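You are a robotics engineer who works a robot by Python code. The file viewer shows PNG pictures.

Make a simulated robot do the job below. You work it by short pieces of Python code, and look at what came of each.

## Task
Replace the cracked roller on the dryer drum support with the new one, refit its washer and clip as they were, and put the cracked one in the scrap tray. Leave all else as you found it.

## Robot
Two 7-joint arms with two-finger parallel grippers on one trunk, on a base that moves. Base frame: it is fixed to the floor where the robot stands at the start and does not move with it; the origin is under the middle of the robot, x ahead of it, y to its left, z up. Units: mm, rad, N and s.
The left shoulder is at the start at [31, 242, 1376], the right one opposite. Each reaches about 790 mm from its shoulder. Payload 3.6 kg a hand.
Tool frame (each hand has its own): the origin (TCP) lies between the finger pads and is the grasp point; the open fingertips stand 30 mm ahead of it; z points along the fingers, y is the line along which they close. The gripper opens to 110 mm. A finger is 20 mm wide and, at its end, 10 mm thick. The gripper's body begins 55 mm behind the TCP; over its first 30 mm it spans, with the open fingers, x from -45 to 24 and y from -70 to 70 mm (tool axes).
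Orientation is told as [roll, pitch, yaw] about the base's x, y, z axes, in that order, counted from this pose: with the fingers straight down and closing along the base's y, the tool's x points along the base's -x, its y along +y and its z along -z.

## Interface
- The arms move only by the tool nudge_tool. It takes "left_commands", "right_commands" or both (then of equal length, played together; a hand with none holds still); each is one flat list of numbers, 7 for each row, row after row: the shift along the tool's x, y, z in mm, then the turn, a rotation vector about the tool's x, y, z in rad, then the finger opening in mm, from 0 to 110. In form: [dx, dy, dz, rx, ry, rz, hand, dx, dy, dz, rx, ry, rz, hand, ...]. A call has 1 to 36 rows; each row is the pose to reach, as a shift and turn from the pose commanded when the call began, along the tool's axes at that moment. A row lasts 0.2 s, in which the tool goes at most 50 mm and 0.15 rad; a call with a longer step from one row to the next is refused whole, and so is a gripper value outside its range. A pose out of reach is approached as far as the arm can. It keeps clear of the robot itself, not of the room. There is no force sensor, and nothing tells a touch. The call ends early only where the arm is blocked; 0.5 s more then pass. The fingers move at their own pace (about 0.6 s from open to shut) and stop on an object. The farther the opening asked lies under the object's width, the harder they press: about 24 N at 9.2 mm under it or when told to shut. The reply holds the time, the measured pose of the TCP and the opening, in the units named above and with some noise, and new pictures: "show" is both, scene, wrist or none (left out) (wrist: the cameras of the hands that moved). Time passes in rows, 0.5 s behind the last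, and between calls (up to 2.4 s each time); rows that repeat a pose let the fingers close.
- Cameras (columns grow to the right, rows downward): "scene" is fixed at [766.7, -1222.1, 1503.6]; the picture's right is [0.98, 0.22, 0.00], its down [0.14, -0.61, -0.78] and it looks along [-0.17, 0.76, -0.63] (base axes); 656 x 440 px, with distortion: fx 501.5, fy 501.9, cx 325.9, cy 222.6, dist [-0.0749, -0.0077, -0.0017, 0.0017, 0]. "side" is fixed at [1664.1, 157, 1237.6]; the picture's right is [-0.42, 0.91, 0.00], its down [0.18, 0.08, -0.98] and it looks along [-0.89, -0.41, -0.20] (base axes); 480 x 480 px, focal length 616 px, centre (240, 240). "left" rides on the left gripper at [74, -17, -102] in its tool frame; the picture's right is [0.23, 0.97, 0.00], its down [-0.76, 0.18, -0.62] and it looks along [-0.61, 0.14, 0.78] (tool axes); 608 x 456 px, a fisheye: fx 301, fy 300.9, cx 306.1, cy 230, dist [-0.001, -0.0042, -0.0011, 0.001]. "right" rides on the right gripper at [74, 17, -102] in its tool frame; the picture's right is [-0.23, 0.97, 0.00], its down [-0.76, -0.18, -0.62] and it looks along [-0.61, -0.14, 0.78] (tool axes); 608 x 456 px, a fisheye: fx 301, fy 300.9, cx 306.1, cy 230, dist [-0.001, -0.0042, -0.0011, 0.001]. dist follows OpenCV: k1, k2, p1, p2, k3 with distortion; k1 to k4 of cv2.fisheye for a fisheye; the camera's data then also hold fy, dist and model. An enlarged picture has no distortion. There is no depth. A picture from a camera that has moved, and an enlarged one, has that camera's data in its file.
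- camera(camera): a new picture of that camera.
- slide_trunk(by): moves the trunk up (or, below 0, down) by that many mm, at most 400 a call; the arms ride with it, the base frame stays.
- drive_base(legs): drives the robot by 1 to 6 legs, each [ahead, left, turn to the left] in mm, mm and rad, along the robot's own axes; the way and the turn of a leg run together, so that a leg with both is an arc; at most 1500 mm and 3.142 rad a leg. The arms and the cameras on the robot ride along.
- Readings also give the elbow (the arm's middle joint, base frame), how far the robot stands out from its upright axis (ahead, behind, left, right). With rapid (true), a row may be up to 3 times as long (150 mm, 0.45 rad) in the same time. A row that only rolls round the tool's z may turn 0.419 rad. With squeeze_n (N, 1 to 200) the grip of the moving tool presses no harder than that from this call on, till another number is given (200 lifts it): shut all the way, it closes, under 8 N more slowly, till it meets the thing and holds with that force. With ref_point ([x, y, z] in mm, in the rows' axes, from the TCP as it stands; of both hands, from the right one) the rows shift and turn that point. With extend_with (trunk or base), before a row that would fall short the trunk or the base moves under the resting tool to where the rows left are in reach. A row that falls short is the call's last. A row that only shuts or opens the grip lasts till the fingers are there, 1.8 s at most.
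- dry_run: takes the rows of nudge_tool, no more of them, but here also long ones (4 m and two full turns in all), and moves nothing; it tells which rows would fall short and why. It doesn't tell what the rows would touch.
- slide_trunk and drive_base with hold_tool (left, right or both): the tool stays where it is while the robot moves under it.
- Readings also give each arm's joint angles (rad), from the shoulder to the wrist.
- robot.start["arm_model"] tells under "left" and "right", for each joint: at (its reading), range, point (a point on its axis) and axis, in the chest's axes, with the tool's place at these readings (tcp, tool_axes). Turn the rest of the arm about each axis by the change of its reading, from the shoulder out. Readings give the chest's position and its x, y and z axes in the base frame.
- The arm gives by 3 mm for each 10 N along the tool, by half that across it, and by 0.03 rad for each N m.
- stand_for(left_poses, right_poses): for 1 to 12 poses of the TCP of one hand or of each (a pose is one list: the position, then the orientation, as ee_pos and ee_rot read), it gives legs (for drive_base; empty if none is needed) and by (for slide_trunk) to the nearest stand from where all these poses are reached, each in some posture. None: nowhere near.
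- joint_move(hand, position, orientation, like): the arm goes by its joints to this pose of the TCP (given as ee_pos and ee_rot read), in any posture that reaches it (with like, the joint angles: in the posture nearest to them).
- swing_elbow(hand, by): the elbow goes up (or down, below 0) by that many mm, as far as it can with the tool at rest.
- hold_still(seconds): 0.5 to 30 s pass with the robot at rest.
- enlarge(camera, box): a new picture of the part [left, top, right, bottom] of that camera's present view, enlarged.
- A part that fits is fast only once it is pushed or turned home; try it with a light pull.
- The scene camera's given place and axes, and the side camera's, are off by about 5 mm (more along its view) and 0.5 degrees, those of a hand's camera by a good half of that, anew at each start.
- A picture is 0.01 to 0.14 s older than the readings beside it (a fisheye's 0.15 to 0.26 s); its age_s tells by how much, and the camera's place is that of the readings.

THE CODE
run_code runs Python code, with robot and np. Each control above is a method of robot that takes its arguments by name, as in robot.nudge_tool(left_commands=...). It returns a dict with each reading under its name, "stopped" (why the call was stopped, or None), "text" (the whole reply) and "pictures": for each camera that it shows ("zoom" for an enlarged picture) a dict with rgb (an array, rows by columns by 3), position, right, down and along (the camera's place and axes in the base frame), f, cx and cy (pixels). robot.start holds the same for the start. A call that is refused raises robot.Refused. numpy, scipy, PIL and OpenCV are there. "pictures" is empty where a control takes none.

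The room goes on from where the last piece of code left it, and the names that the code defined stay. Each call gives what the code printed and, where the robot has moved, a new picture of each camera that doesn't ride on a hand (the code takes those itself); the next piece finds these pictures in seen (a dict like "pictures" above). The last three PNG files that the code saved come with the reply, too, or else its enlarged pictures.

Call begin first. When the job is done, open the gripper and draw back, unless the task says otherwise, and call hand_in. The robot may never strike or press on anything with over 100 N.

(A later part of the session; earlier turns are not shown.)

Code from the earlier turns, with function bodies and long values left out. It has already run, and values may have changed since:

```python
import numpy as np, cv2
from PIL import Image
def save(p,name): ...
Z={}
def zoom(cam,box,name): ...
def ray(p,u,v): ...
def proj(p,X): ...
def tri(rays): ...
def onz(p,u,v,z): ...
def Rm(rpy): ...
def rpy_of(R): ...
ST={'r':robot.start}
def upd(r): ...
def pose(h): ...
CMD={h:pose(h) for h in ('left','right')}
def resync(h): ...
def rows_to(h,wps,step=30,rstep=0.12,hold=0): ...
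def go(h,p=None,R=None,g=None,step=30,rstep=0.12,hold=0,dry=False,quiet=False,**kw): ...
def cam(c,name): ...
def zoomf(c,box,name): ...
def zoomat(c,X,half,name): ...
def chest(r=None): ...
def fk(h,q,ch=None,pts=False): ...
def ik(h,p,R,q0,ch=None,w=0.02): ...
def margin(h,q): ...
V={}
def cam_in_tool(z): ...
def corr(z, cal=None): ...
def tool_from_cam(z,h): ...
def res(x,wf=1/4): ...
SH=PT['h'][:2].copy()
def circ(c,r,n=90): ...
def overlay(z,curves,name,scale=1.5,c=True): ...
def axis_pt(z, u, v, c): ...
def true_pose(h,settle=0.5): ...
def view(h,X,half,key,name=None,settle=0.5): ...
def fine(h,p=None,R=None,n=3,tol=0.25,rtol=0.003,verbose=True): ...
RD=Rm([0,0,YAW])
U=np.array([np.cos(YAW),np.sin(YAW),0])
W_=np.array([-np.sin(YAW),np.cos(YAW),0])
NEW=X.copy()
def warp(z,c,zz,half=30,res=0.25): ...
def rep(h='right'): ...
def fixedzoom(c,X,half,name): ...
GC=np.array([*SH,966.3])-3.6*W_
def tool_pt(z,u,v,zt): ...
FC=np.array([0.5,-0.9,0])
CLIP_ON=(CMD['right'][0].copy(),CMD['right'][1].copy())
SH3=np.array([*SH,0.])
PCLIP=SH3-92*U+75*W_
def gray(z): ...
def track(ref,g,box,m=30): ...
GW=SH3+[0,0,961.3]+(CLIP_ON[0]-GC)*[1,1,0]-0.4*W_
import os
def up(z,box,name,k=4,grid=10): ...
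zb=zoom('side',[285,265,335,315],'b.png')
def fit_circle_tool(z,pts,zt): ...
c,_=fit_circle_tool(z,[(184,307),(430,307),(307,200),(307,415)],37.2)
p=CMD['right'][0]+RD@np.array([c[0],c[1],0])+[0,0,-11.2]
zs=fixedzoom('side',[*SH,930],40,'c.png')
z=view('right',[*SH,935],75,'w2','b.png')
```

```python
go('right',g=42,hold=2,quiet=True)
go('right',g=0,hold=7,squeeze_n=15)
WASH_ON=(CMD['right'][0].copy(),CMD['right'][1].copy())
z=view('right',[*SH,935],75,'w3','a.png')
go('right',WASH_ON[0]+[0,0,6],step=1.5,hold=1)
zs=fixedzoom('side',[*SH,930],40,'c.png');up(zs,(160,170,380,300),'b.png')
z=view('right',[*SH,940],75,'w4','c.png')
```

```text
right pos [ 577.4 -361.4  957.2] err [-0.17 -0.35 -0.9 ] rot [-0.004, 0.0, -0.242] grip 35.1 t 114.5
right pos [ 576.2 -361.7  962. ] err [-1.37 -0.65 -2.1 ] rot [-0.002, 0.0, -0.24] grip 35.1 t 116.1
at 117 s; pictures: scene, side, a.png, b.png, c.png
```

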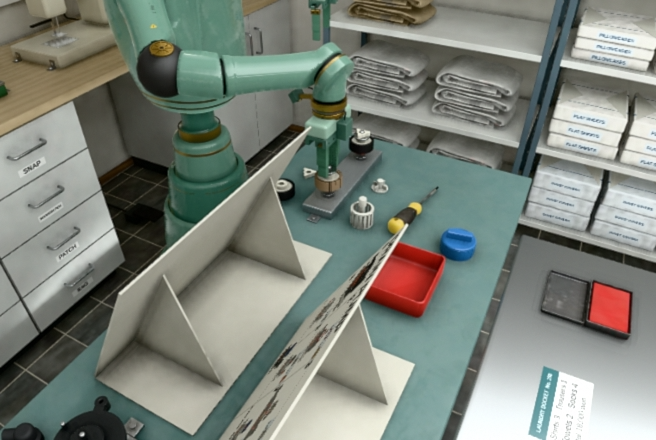

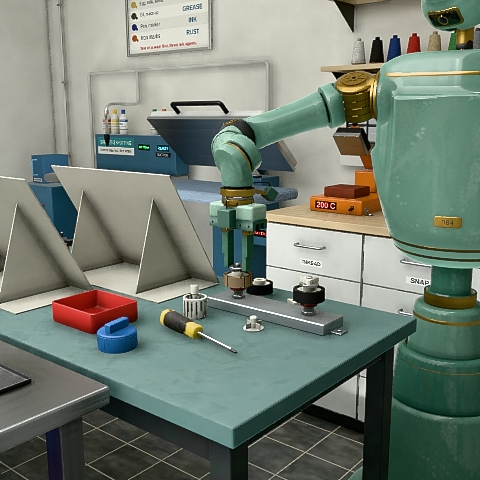

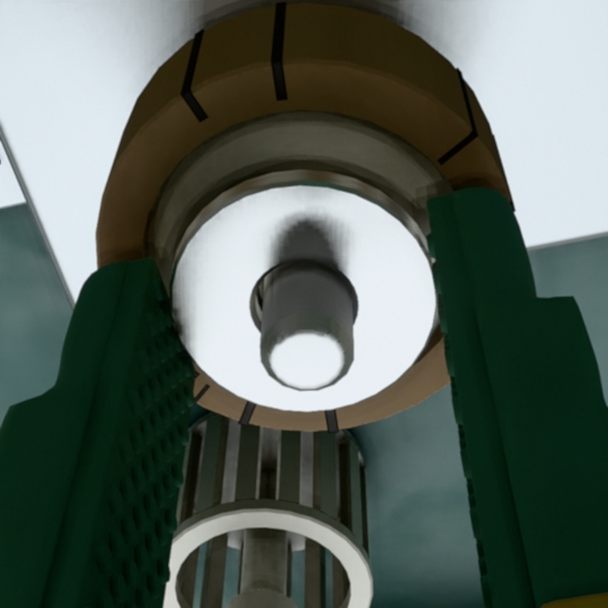

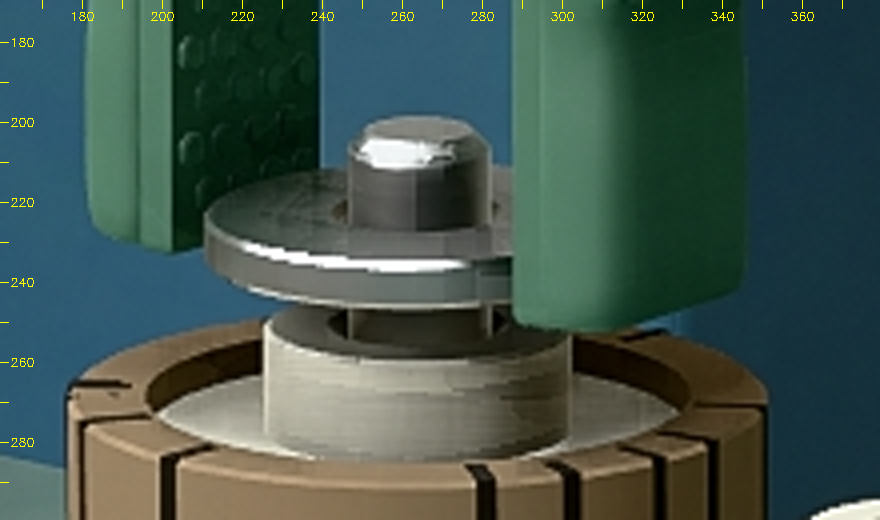

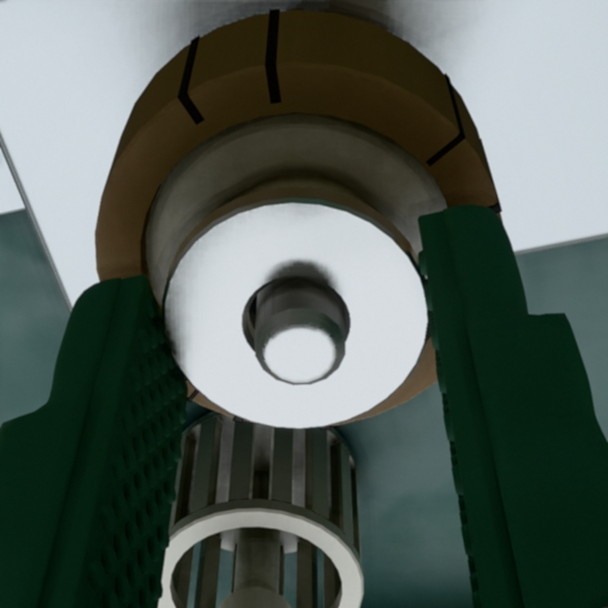

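```python
go('right',WASH_ON[0]+[0,0,22],step=3,quiet=True)
z=view('right',[*SH,948],75,'w5')
go('right',WASH_ON[0]+[0,0,47],step=10,quiet=True)
PW=SH3-92*U+140*W_
go('right',PW+[0,0,1005],RD,step=20,quiet=True)
go('right',PW+[0,0,895],step=15,quiet=True)
go('right',PW+[0,0,885],step=4,hold=1)
rep()
z=view('right',PW+[0,0,856],100,'w6','a.png')
fixedzoom('side',PW+[0,0,850],40,'b.png');fixedzoom('scene',PW+[0,0,850],37,'c.png');
```

```text
right pos [ 519.4 -203.9  882.5] err [-1.42 -0.55 -2.5 ] rot [-0.004, 0.0, -0.242] grip 35.1 t 124.9
cmd [ 520.82 -203.35  885.  ] cam-cmd [ 0.38 -0.77 -1.09] read-cmd [-1.42 -0.35 -2.3 ] rot mrad [-2.18  2.4   1.24] grip 35.1
at 126 s; pictures: scene, side, a.png, b.png, c.png
```

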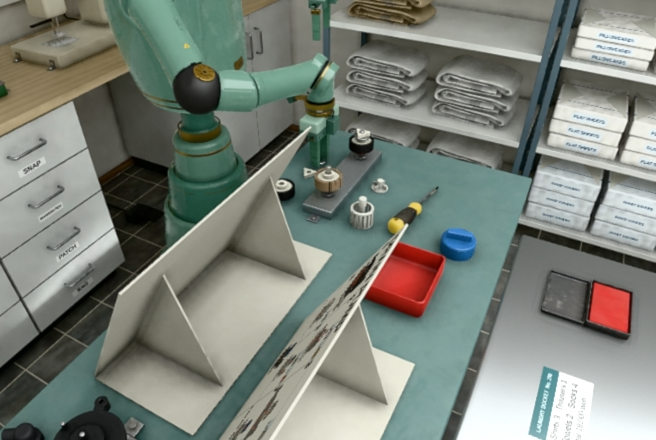

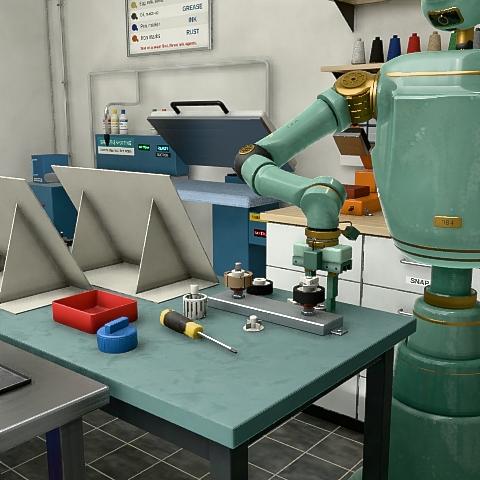

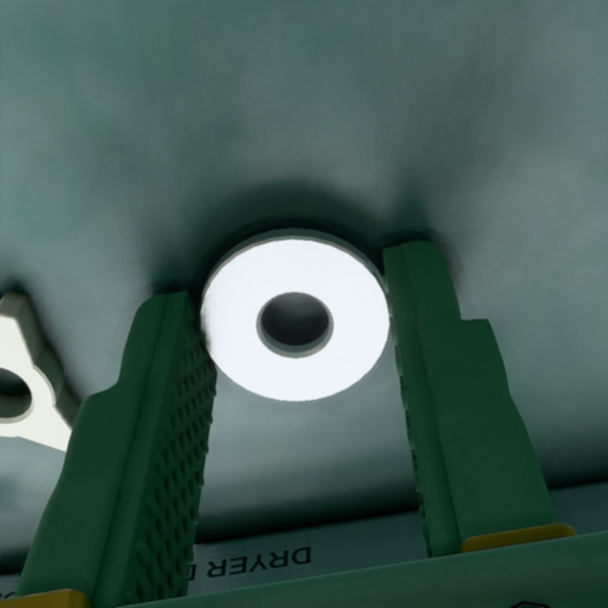

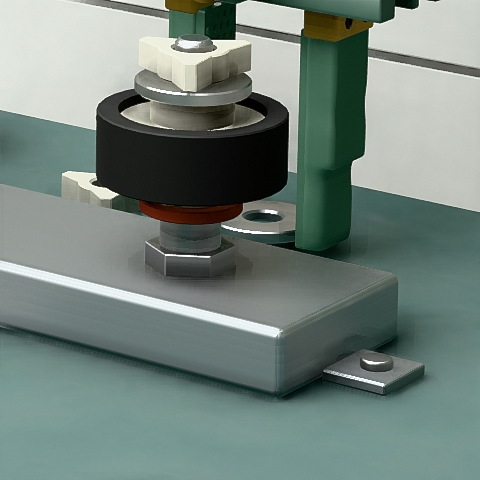

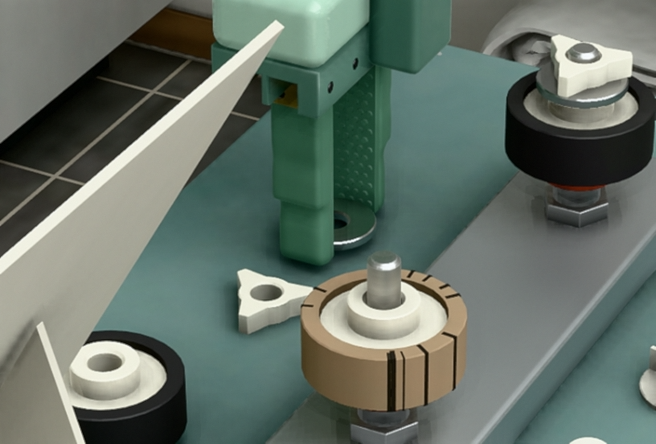

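```python
ref=gray(Z['b.png']);last=0
for zz in (884,883,882,881,880,879):
    go('right',PW+[0,0,zz],step=1,hold=1,quiet=True);upd(robot.hold_still(seconds=0.5))
    z=fixedzoom('side',PW+[0,0,850],40,'b.png');d=track(ref,gray(z),(292,30,372,175))
    print(zz,pose('right')[0],d)
    if zz<=882 and (885-zz)-d[0][1]/2.95>1.0: break
ZW=885-d[0][1]/2.95;print('contact at',ZW)
WREF=(ref,d[0].copy())
z=view('right',PW+[0,0,856],100,'w7','a.png')
```

```text
884 [ 520.1 -204.7  882. ] (array([-0.86,  2.39]), 0.98)
883 [ 521.2 -204.2  881.4] (array([-1.17,  3.7 ]), 0.97)
882 [ 520.2 -204.4  880.2] (array([-1.93,  9.07]), 0.961)
881 [ 520.4 -204.5  880.1] (array([-2.37,  8.81]), 0.947)
contact at 882.0130416952958
at 131 s; pictures: scene, side, b.png, a.png
```

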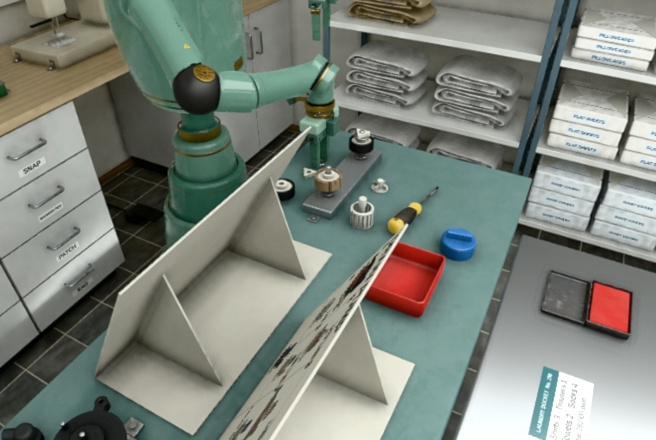

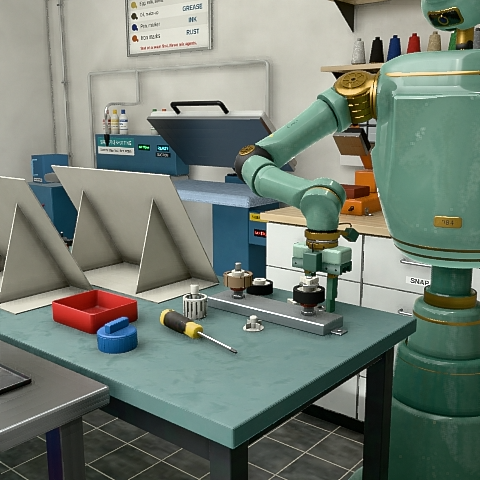

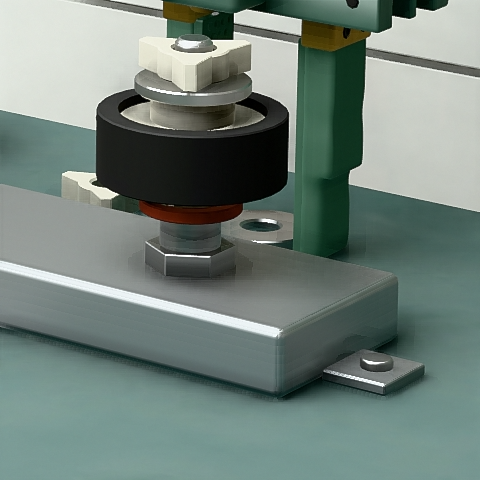

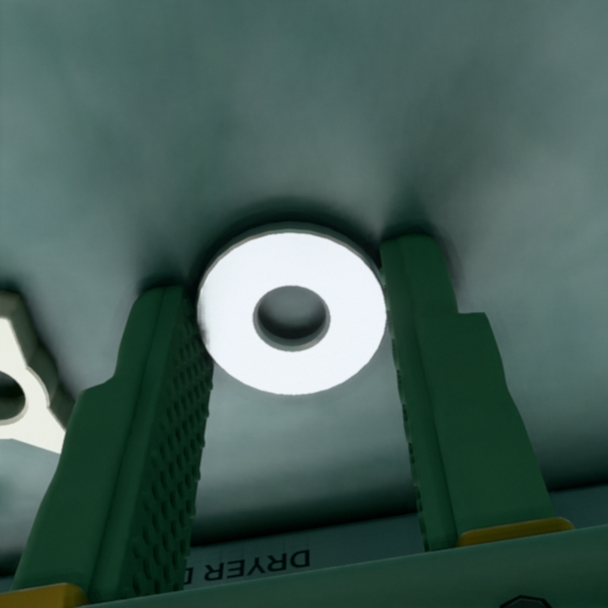

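```python
go('right',PW+[0,0,882.2],step=1,hold=1,quiet=True)
go('right',g=48,hold=3,quiet=True)
z=view('right',PW+[0,0,856],100,'w8','a.png')
go('right',PW+[0,0,900],step=6,quiet=True)
go('right',PW+[0,0,1005],step=25,quiet=True)
AX=WASH_ON[0]*[1,1,0]+[-0.3,0.2,0]
go('right',AX+[0,0,1005],RD,g=76,step=25,quiet=True)
go('right',AX+[0,0,960],step=12,quiet=True)
go('right',AX+[0,0,933],step=7,hold=1)
rep()
zs=fixedzoom('side',[*SH,930],40,'c.png')
z=view('right',[*SH,925],100,'r1','b.png')
```

```text
right pos [ 576.4 -362.4  932.8] err [-0.87 -1.55 -0.2 ] rot [-0.004, 0.002, -0.242] grip 76.3 t 140.0
cmd [ 577.27 -360.85  933.  ] cam-cmd [-1.73 -2.21 -0.25] read-cmd [-1.07 -1.25 -0.1 ] rot mrad [-1.03  4.19  1.77] grip 76.3
at 141 s; pictures: scene, side, a.png, c.png, b.png
```

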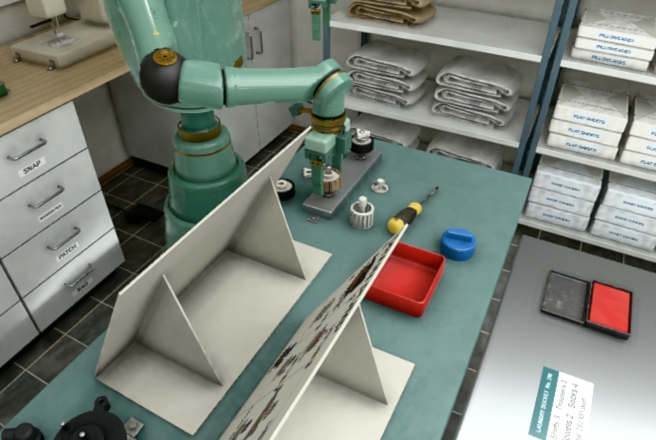

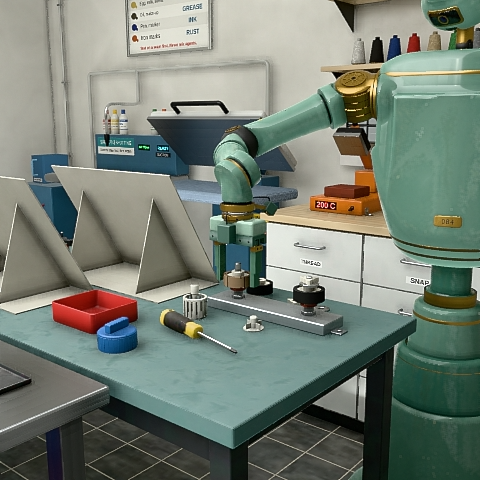

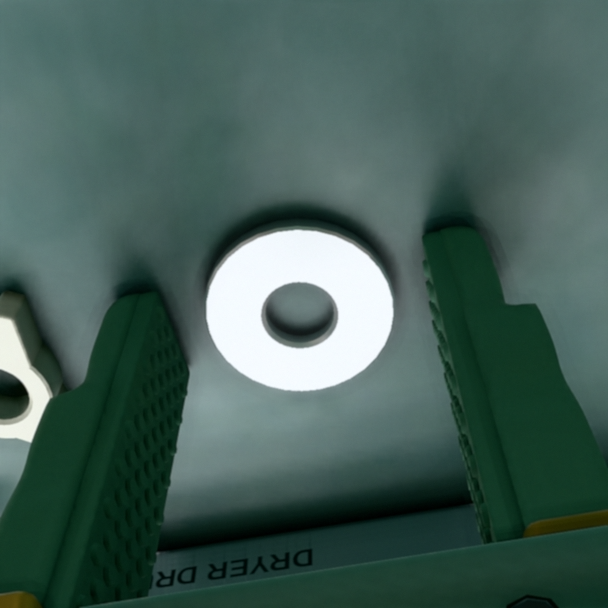

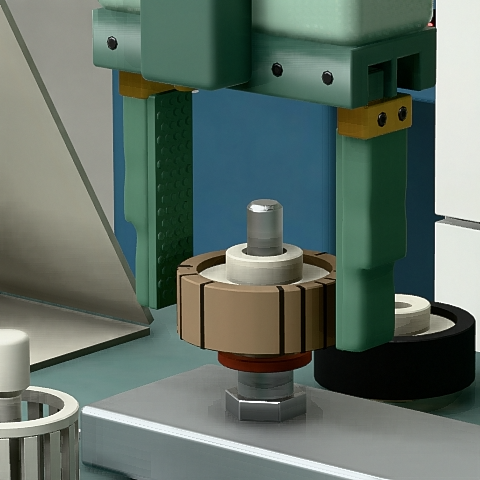

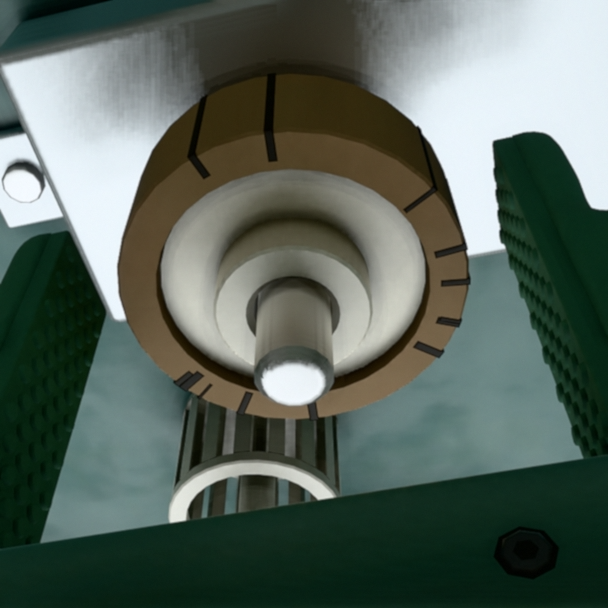

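```python
z=V['r1']
c,rad=fit_circle_tool(z,[(118,270),(468,280),(292,131),(290,419)],11.0);print(c,rad)
print(tool_pt(z,294,382,-12.5)-FC)
p=CMD['right'][0]+RD@np.array([np.clip(c[0],-1.5,1.5),np.clip(c[1],-1.5,1.5),0])*0.8
go('right',p,g=64,step=3,hold=2)
go('right',g=0,hold=6,squeeze_n=20)
ROLL_ON=(CMD['right'][0].copy(),CMD['right'][1].copy())
z=view('right',[*SH,925],100,'r2','a.png');ZS_ON=fixedzoom('side',[*SH,930],40,'b.png')
go('right',ROLL_ON[0]+[0,0,10],step=1.5,hold=1)
rep()
zs=fixedzoom('side',[*SH,930],40,'b.png')
z=view('right',[*SH,935],100,'r3','c.png')
```

```text
[0.12 1.39] 27.86811483739802
[  1.76   1.99 -12.5 ]
right pos [ 575.5 -361.7  932.5] err [-1.94 -1.96 -0.5 ] rot [-0.004, 0.002, -0.242] grip 63.6 t 141.8
right pos [ 575.7 -359.7  933. ] err [-1.74  0.04  0.  ] rot [0.0, -0.004, -0.244] grip 58.1 t 143.8
right pos [ 577.  -359.7  939.6] err [-0.44  0.04 -3.4 ] rot [-0.002, -0.004, -0.244] grip 58.1 t 146.0
cmd [ 577.44 -359.74  943.  ] cam-cmd [-0.67 -1.05 -2.21] read-cmd [-0.44  0.04 -3.3 ] rot mrad [-2.7  -1.39  0.88] grip 58.1
at 147 s; pictures: scene, side, a.png, b.png, c.png
```

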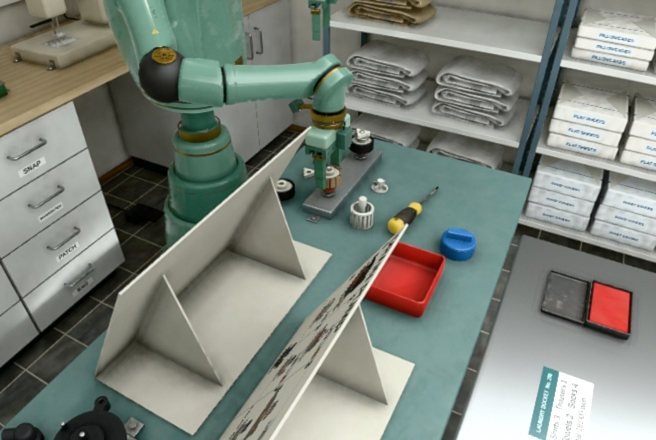

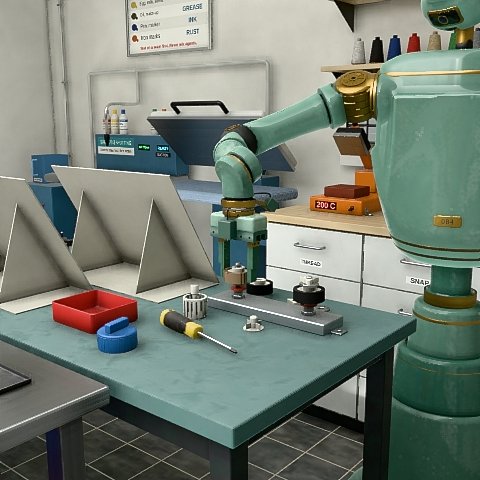

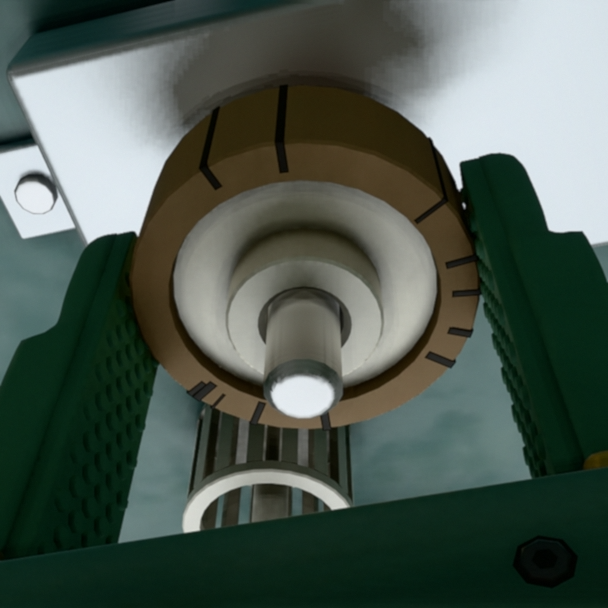

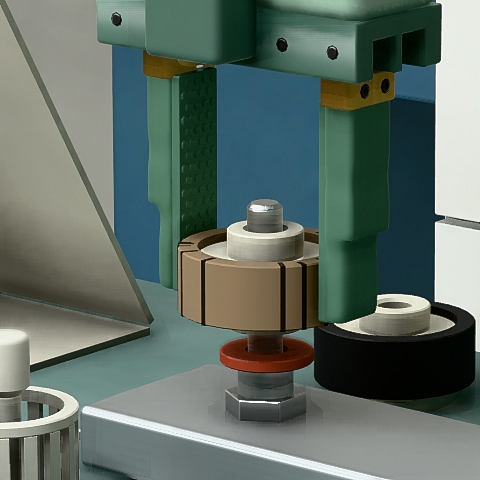

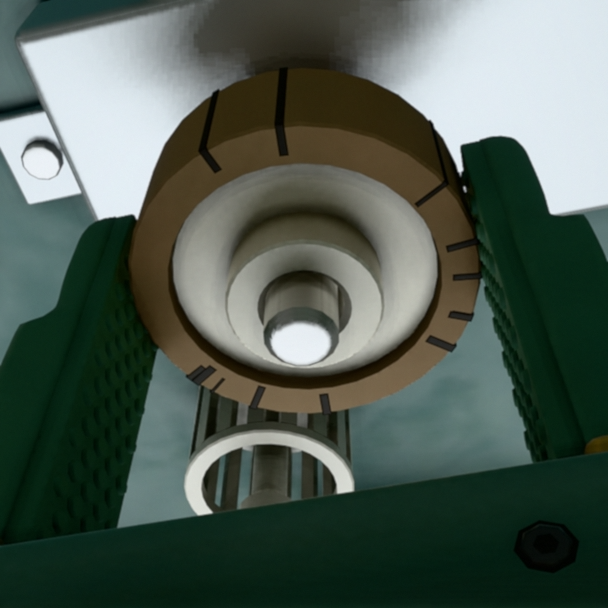

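```python
go('right',ROLL_ON[0]+[0,0,30]-0.5*W_,step=2.5,hold=1)
rep()
z=view('right',[*SH,955],100,'r4','a.png')
if abs(pose('right')[0][2]-CMD['right'][0][2])<5:
    go('right',ROLL_ON[0]+[0,0,58]-0.5*W_,step=2.5,hold=1)
    rep()
ZS_OFF=fixedzoom('side',[*SH,930],40,'b.png')
z=view('right',[*SH,965],100,'r5','c.png')
```

```text
right pos [ 576.2 -360.3  961.8] err [-1.12 -0.07 -1.2 ] rot [-0.002, -0.001, -0.243] grip 58.1 t 149.3
cmd [ 577.32 -360.23  963.  ] cam-cmd [ 0.65 -1.62 -1.23] read-cmd [-1.12 -0.07 -1.2 ] rot mrad [-2.92 -1.04  1.88] grip 58.1
right pos [ 576.3 -360.7  989.1] err [-1.02 -0.47 -1.9 ] rot [-0.001, -0.004, -0.244] grip 58.1 t 153.0
cmd [ 577.32 -360.23  991.  ] cam-cmd [ 0.89 -1.64 -1.09] read-cmd [-0.92 -0.47 -1.9 ] rot mrad [-3.71 -2.69 -1.68] grip 58.1
at 154 s; pictures: scene, side, a.png, b.png, c.png
```

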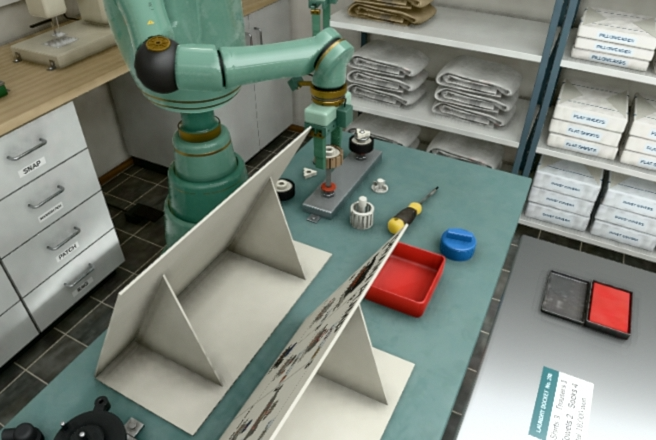

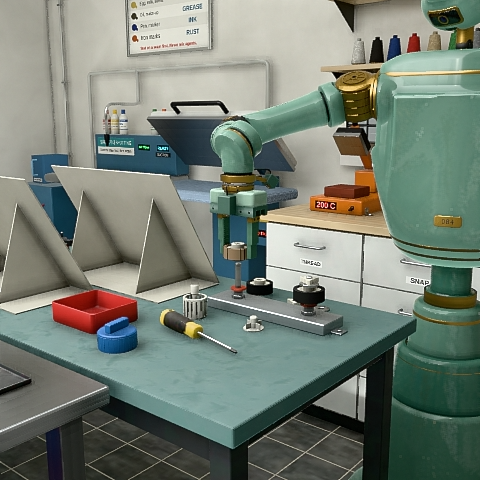

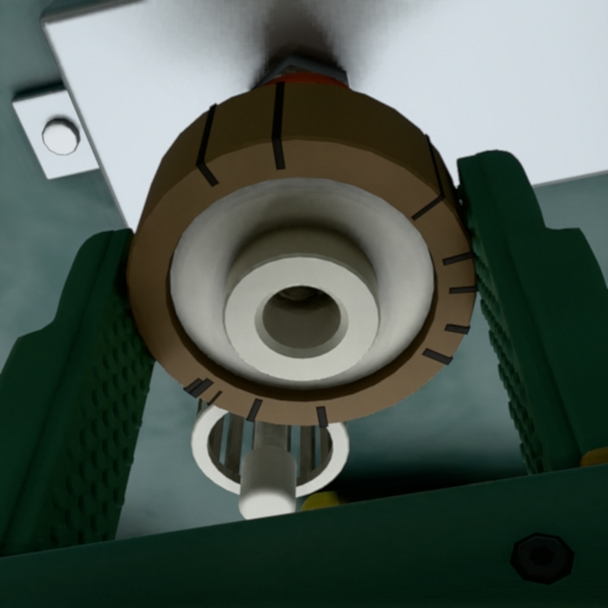

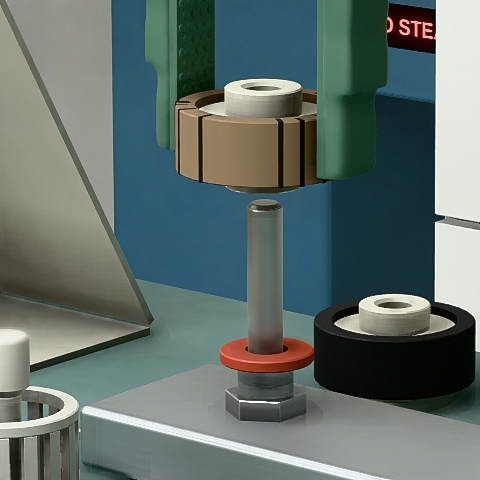

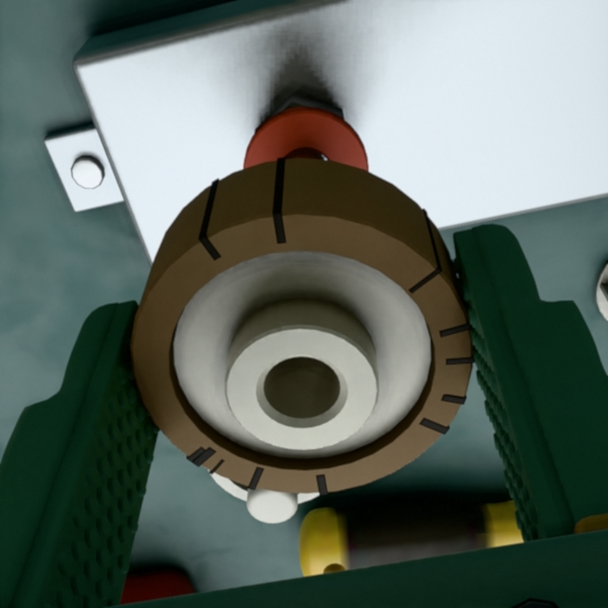

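```python
ZC_OFF=fixedzoom('scene',[*SH,935],37,'a.png')
OFF_POSE=CMD['right'][0].copy()
go('right',OFF_POSE+[0,0,25],step=10,quiet=True)
PO=SH3-92*U+215*W_
go('right',PO+[0,0,1016],RD,step=20,quiet=True)
go('right',PO+[0,0,905],step=15,quiet=True)
go('right',PO+[0,0,893],step=4,hold=1)
rep();print(ST['r']['right_joint angles'])
z=view('right',PO+[0,0,870],160,'r6','b.png')
fixedzoom('side',PO+[0,0,860],40,'c.png');
```

```text
right pos [ 537.9 -131.7  892.2] err [-1.04 -1.13 -0.8 ] rot [-0.003, -0.003, -0.243] grip 58.1 t 160.9
cmd [ 538.94 -130.57  893.  ] cam-cmd [-0.03 -1.04 -1.31] read-cmd [-1.14 -1.03 -0.6 ] rot mrad [-4.35 -3.5   1.66] grip 58.1
[1.014, 0.515, -1.339, 1.651, 1.593, -1.833, 1.904]
at 162 s; pictures: scene, side, a.png, b.png, c.png
```

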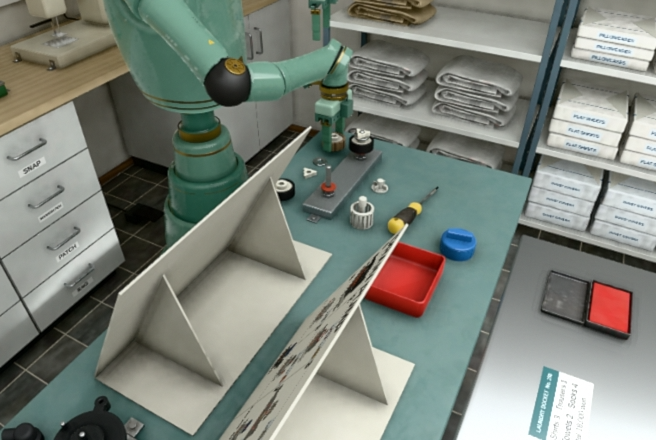

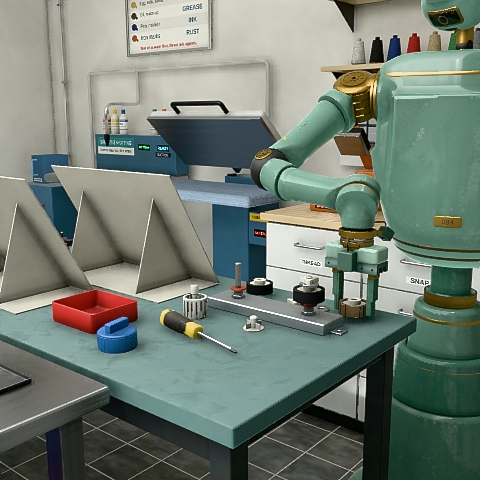

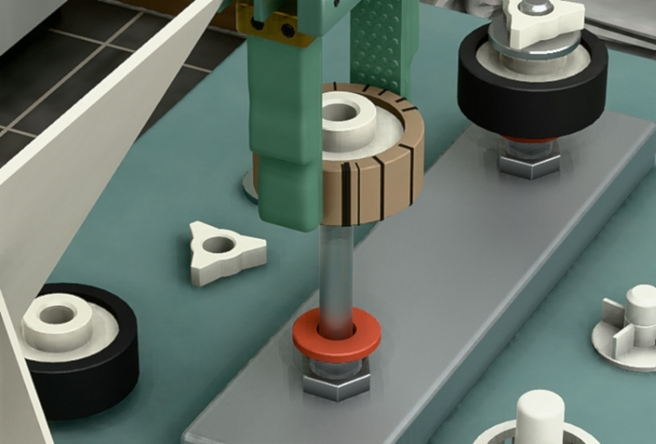

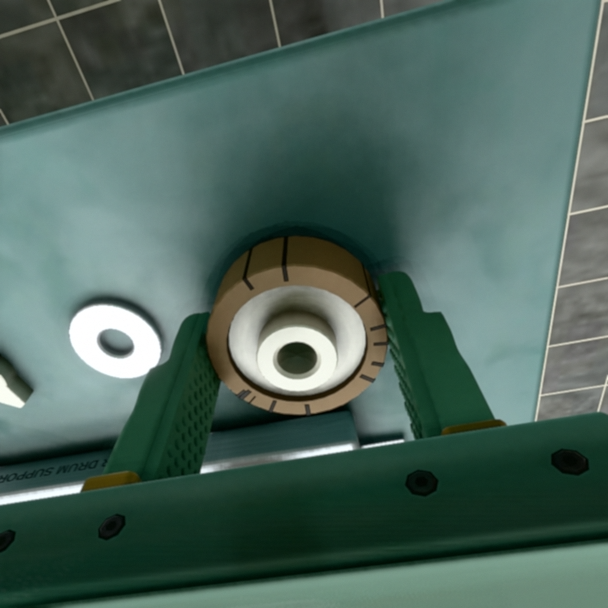

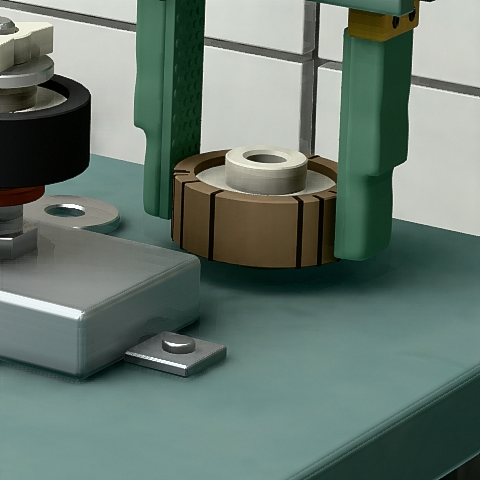

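```python
PO=SH3-90*U+227*W_
go('right',PO+[0,0,893],step=6,hold=1,quiet=True);upd(robot.hold_still(seconds=0.5))
z=fixedzoom('side',PO+[0,0,860],40,'c.png');ref=gray(z)
for zz in (891,890,889,888,887,886,885,884):
    go('right',PO+[0,0,zz],step=1,hold=1,quiet=True);upd(robot.hold_still(seconds=0.5))
    z=fixedzoom('side',PO+[0,0,860],40,'c.png');d=track(ref,gray(z),(200,150,330,235),m=36)
    print(zz,pose('right')[0],d)
    if zz<=889 and (893-zz)-d[0][1]/2.98>1.2: break
ZO=893-d[0][1]/2.98;print('contact at',ZO)
```

```text
891 [ 542.4 -119.9  889.2] (array([-1.09,  5.28]), 0.979)
890 [ 542.7 -119.3  888.7] (array([-1.94,  8.13]), 0.991)
889 [ 542.6 -119.3  888.7] (array([-1.92,  8.07]), 0.994)
contact at 890.2903505217708
at 167 s; pictures: scene, side, c.png
```

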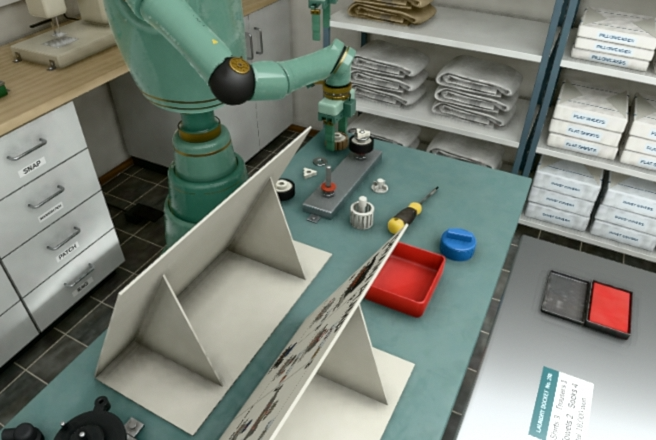

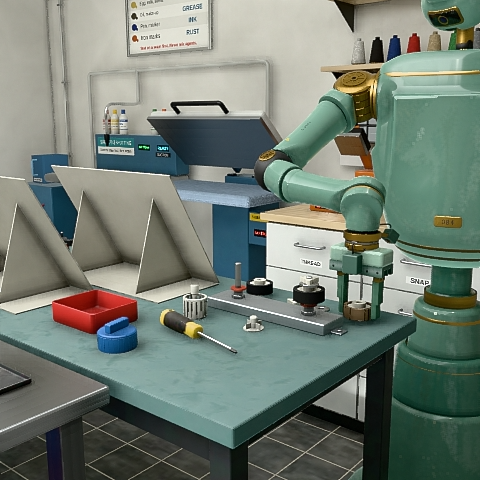

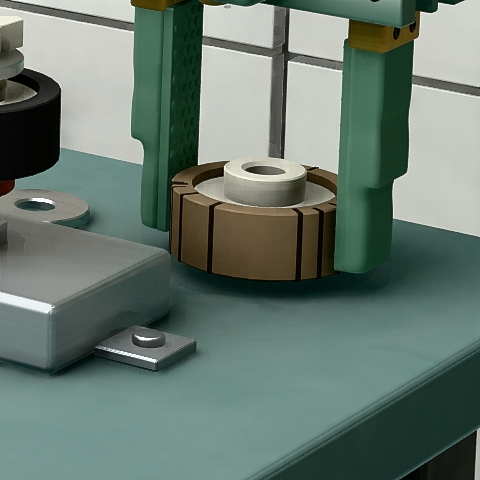

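```python
go('right',PO+[0,0,888.2],step=1,hold=1,quiet=True);upd(robot.hold_still(seconds=0.5))
z=fixedzoom('side',PO+[0,0,860],40,'c.png');print(track(ref,gray(z),(200,150,330,235),m=36))
go('right',PO+[0,0,889.3],step=1,hold=1,quiet=True)
go('right',g=76,hold=3,quiet=True)
z=view('right',PO+[0,0,870],100,'r7','a.png')
go('right',PO+[0,0,930],step=8,quiet=True)
go('right',PO+[0,0,990],step=25,quiet=True)
PN=np.array([NEW[0]+0.8,NEW[1]+1.2,0])
go('right',PN+[0,0,990],RD,g=80,step=25,quiet=True)
go('right',PN+[0,0,925],step=15,hold=1)
z=view('right',NEW,100,'n4','b.png');print(ST['r']['right_joint angles'],ST['r']['right_elbow'])
```

```text
(array([-1.93,  8.22]), 0.981)
right pos [ 470.8 -357.9  921.9] err [-1.44  0.07 -3.1 ] rot [-0.002, -0.002, -0.244] grip 80.3 t 176.7
[0.853, 1.218, -1.18, 1.972, 1.656, -1.597, 1.463] [244.2, -527.4, 1189.6]
at 177 s; pictures: scene, side, c.png, a.png, b.png
```

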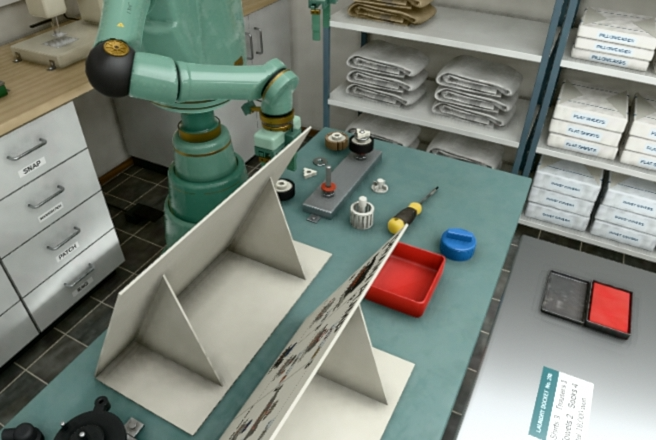

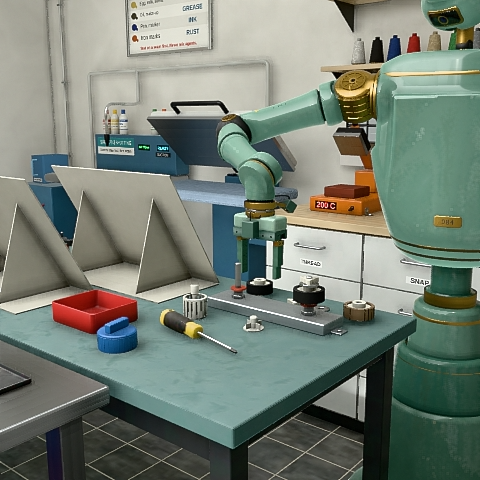

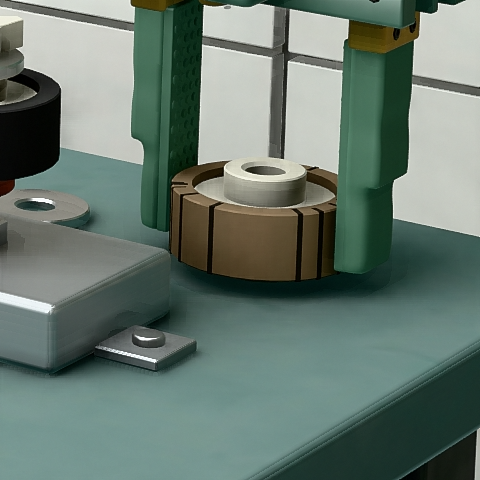

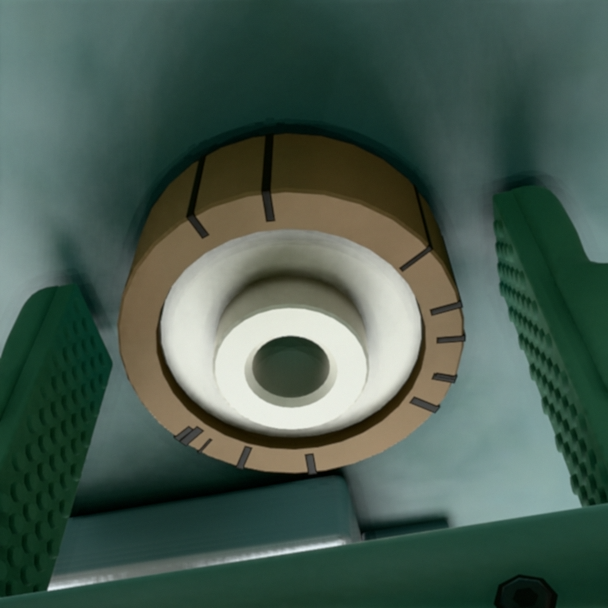

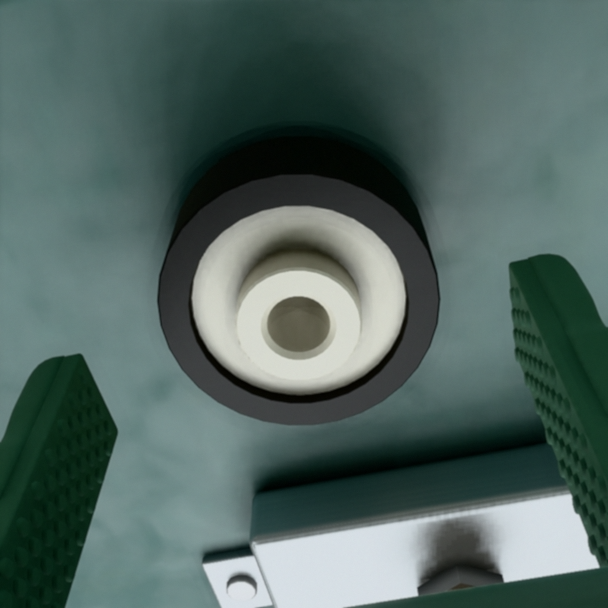

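```python
go('right',PN+[0,0,890.3],step=7,hold=1)
z=view('right',NEW-[0,0,8],100,'n5','a.png')
z=V['r7'];print('old in hand',fit_circle_tool(z,[(119,335),(464,335),(292,192),(292,473)],11.0),tool_pt(z,291,367,4.5)-FC)
z=V['r2'];print('old on shaft',tool_pt(z,305,321,4.5)-FC)
```

```text
right pos [ 469.4 -359.1  890.2] err [-2.84 -1.13 -0.1 ] rot [-0.002, -0.004, -0.244] grip 80.3 t 178.6
old in hand (array([-0.73,  0.42]), np.float64(27.98510312210348)) [0.71 0.72 4.5 ]
old on shaft [1.61 0.56 4.5 ]
at 179 s; pictures: scene, side, a.png
```

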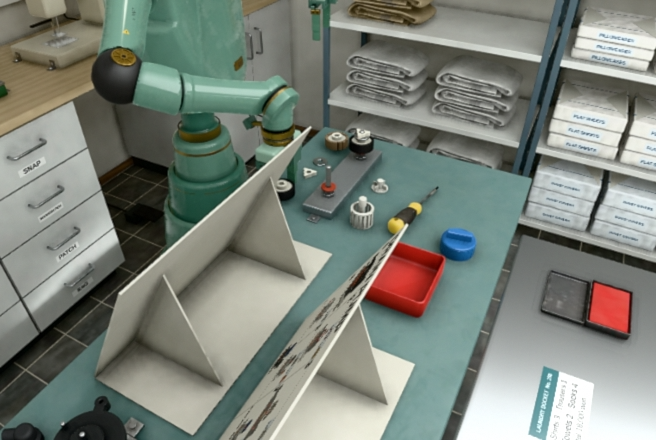

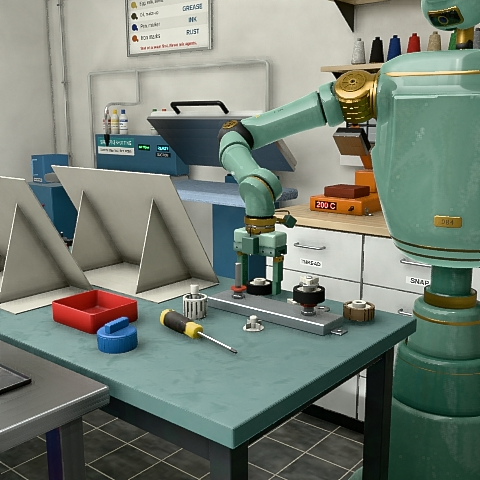

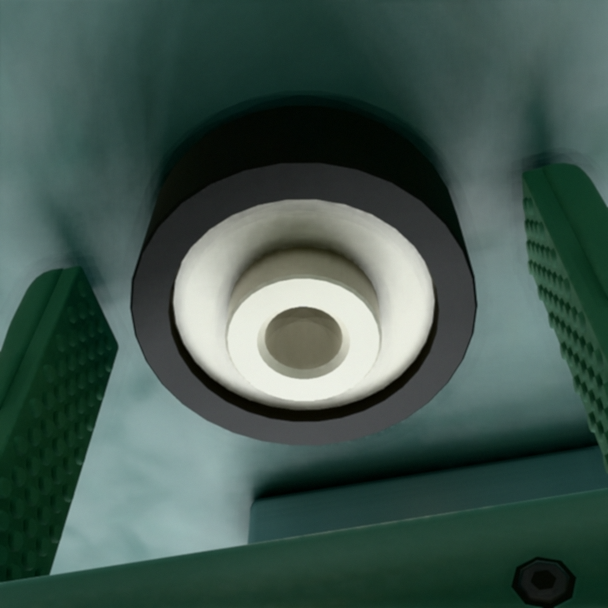

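```python
z=V['n5']
c,rad=fit_circle_tool(z,[(131,303),(477,303),(304,163),(304,444)],11.0);hub=tool_pt(z,304,339,4.5)-FC;print(c,rad,hub)
d=hub[:2]-np.array([1.2,0.5])
go('right',CMD['right'][0]+RD@np.array([*np.clip(d,-2.5,2.5),0]),g=64,step=3,hold=2)
go('right',g=0,hold=6,squeeze_n=20)
z=view('right',NEW-[0,0,8],100,'n6')
go('right',CMD['right'][0]+[0,0,15],step=4,quiet=True)
go('right',CMD['right'][0]*[1,1,0]+[0,0,1010],step=20,quiet=True)
go('right',OFF_POSE*[1,1,0]+[0,0,1010],RD,step=20,quiet=True)
go('right',OFF_POSE,step=6,hold=1)
rep()
zs=fixedzoom('side',[*SH,930],40,'a.png');zc=fixedzoom('scene',[*SH,935],37,'b.png')
z=view('right',[*SH,965],100,'n7','c.png')
```

```text
[1.38 0.27] 27.46404661663373 [2.5  0.59 4.5 ]
right pos [ 469.7 -357.9  887.5] err [-1.3  -0.33 -2.8 ] rot [-0.002, -0.004, -0.244] grip 64.0 t 179.8
right pos [ 469.4 -358.2  887.5] err [-1.6  -0.63 -2.8 ] rot [-0.002, -0.004, -0.244] grip 57.9 t 181.6
right pos [ 577.6 -360.5  989.6] err [ 0.28 -0.27 -1.4 ] rot [-0.002, -0.004, -0.244] grip 57.9 t 187.7
cmd [ 577.32 -360.23  991.  ] cam-cmd [ 0.49 -0.63  0.04] read-cmd [ 0.18 -0.47 -1.3 ] rot mrad [-2.44 -2.24 -0.57] grip 57.9
at 189 s; pictures: scene, side, a.png, b.png, c.png
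```

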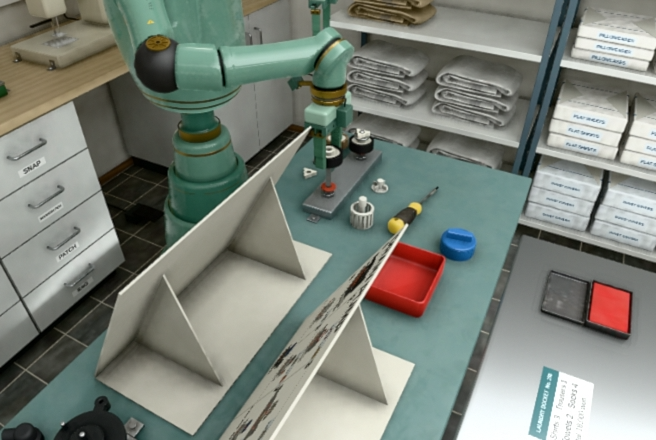

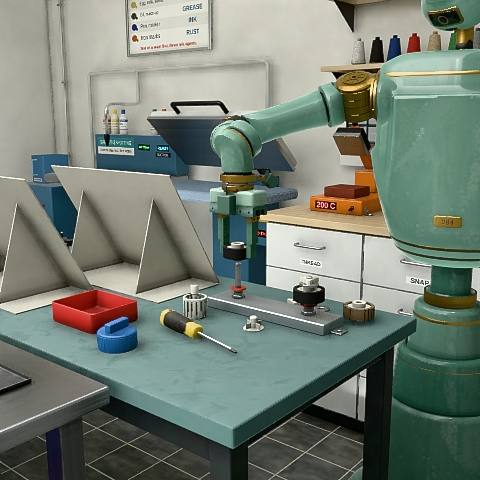

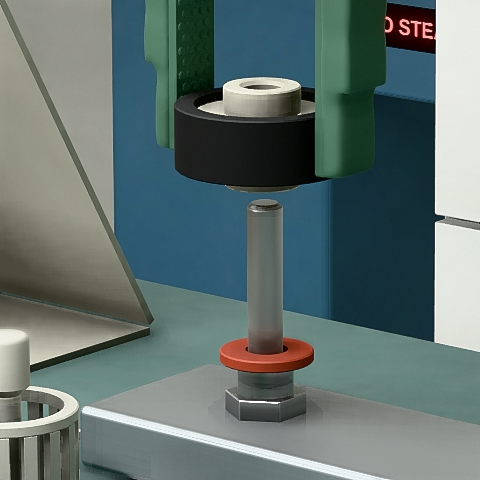

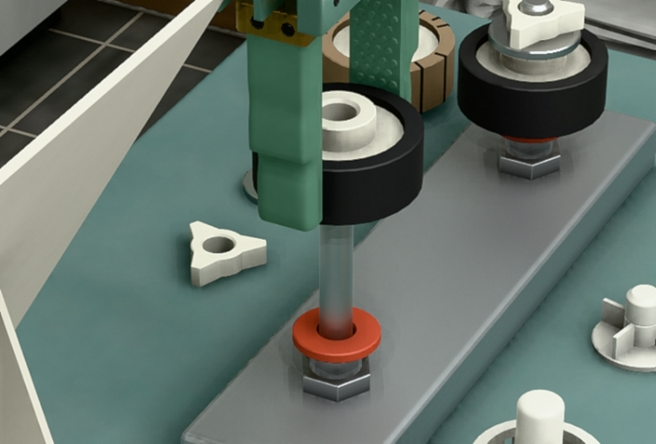

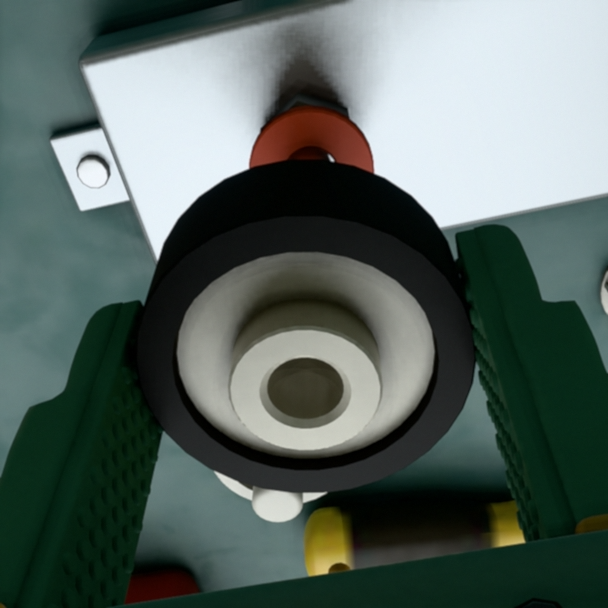

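```python
INS=OFF_POSE*[1,1,0]+[-0.4,0.6,0]
go('right',INS+[0,0,988],step=2,hold=1,quiet=True)
go('right',INS+[0,0,977],step=1.2,hold=1)
rep()
zs=fixedzoom('side',[*SH,930],40,'a.png')
z=view('right',[*SH,960],100,'n8','c.png')
```

```text
right pos [ 576.  -360.   975.5] err [-0.92 -0.37 -1.5 ] rot [-0.006, -0.003, -0.243] grip 57.9 t 191.9
cmd [ 576.92 -359.63  977.  ] cam-cmd [-0.14 -1.47  0.67] read-cmd [-0.92 -0.37 -1.5 ] rot mrad [-4.85 -1.5   0.99] grip 57.9
at 193 s; pictures: scene, side, a.png, c.png
```

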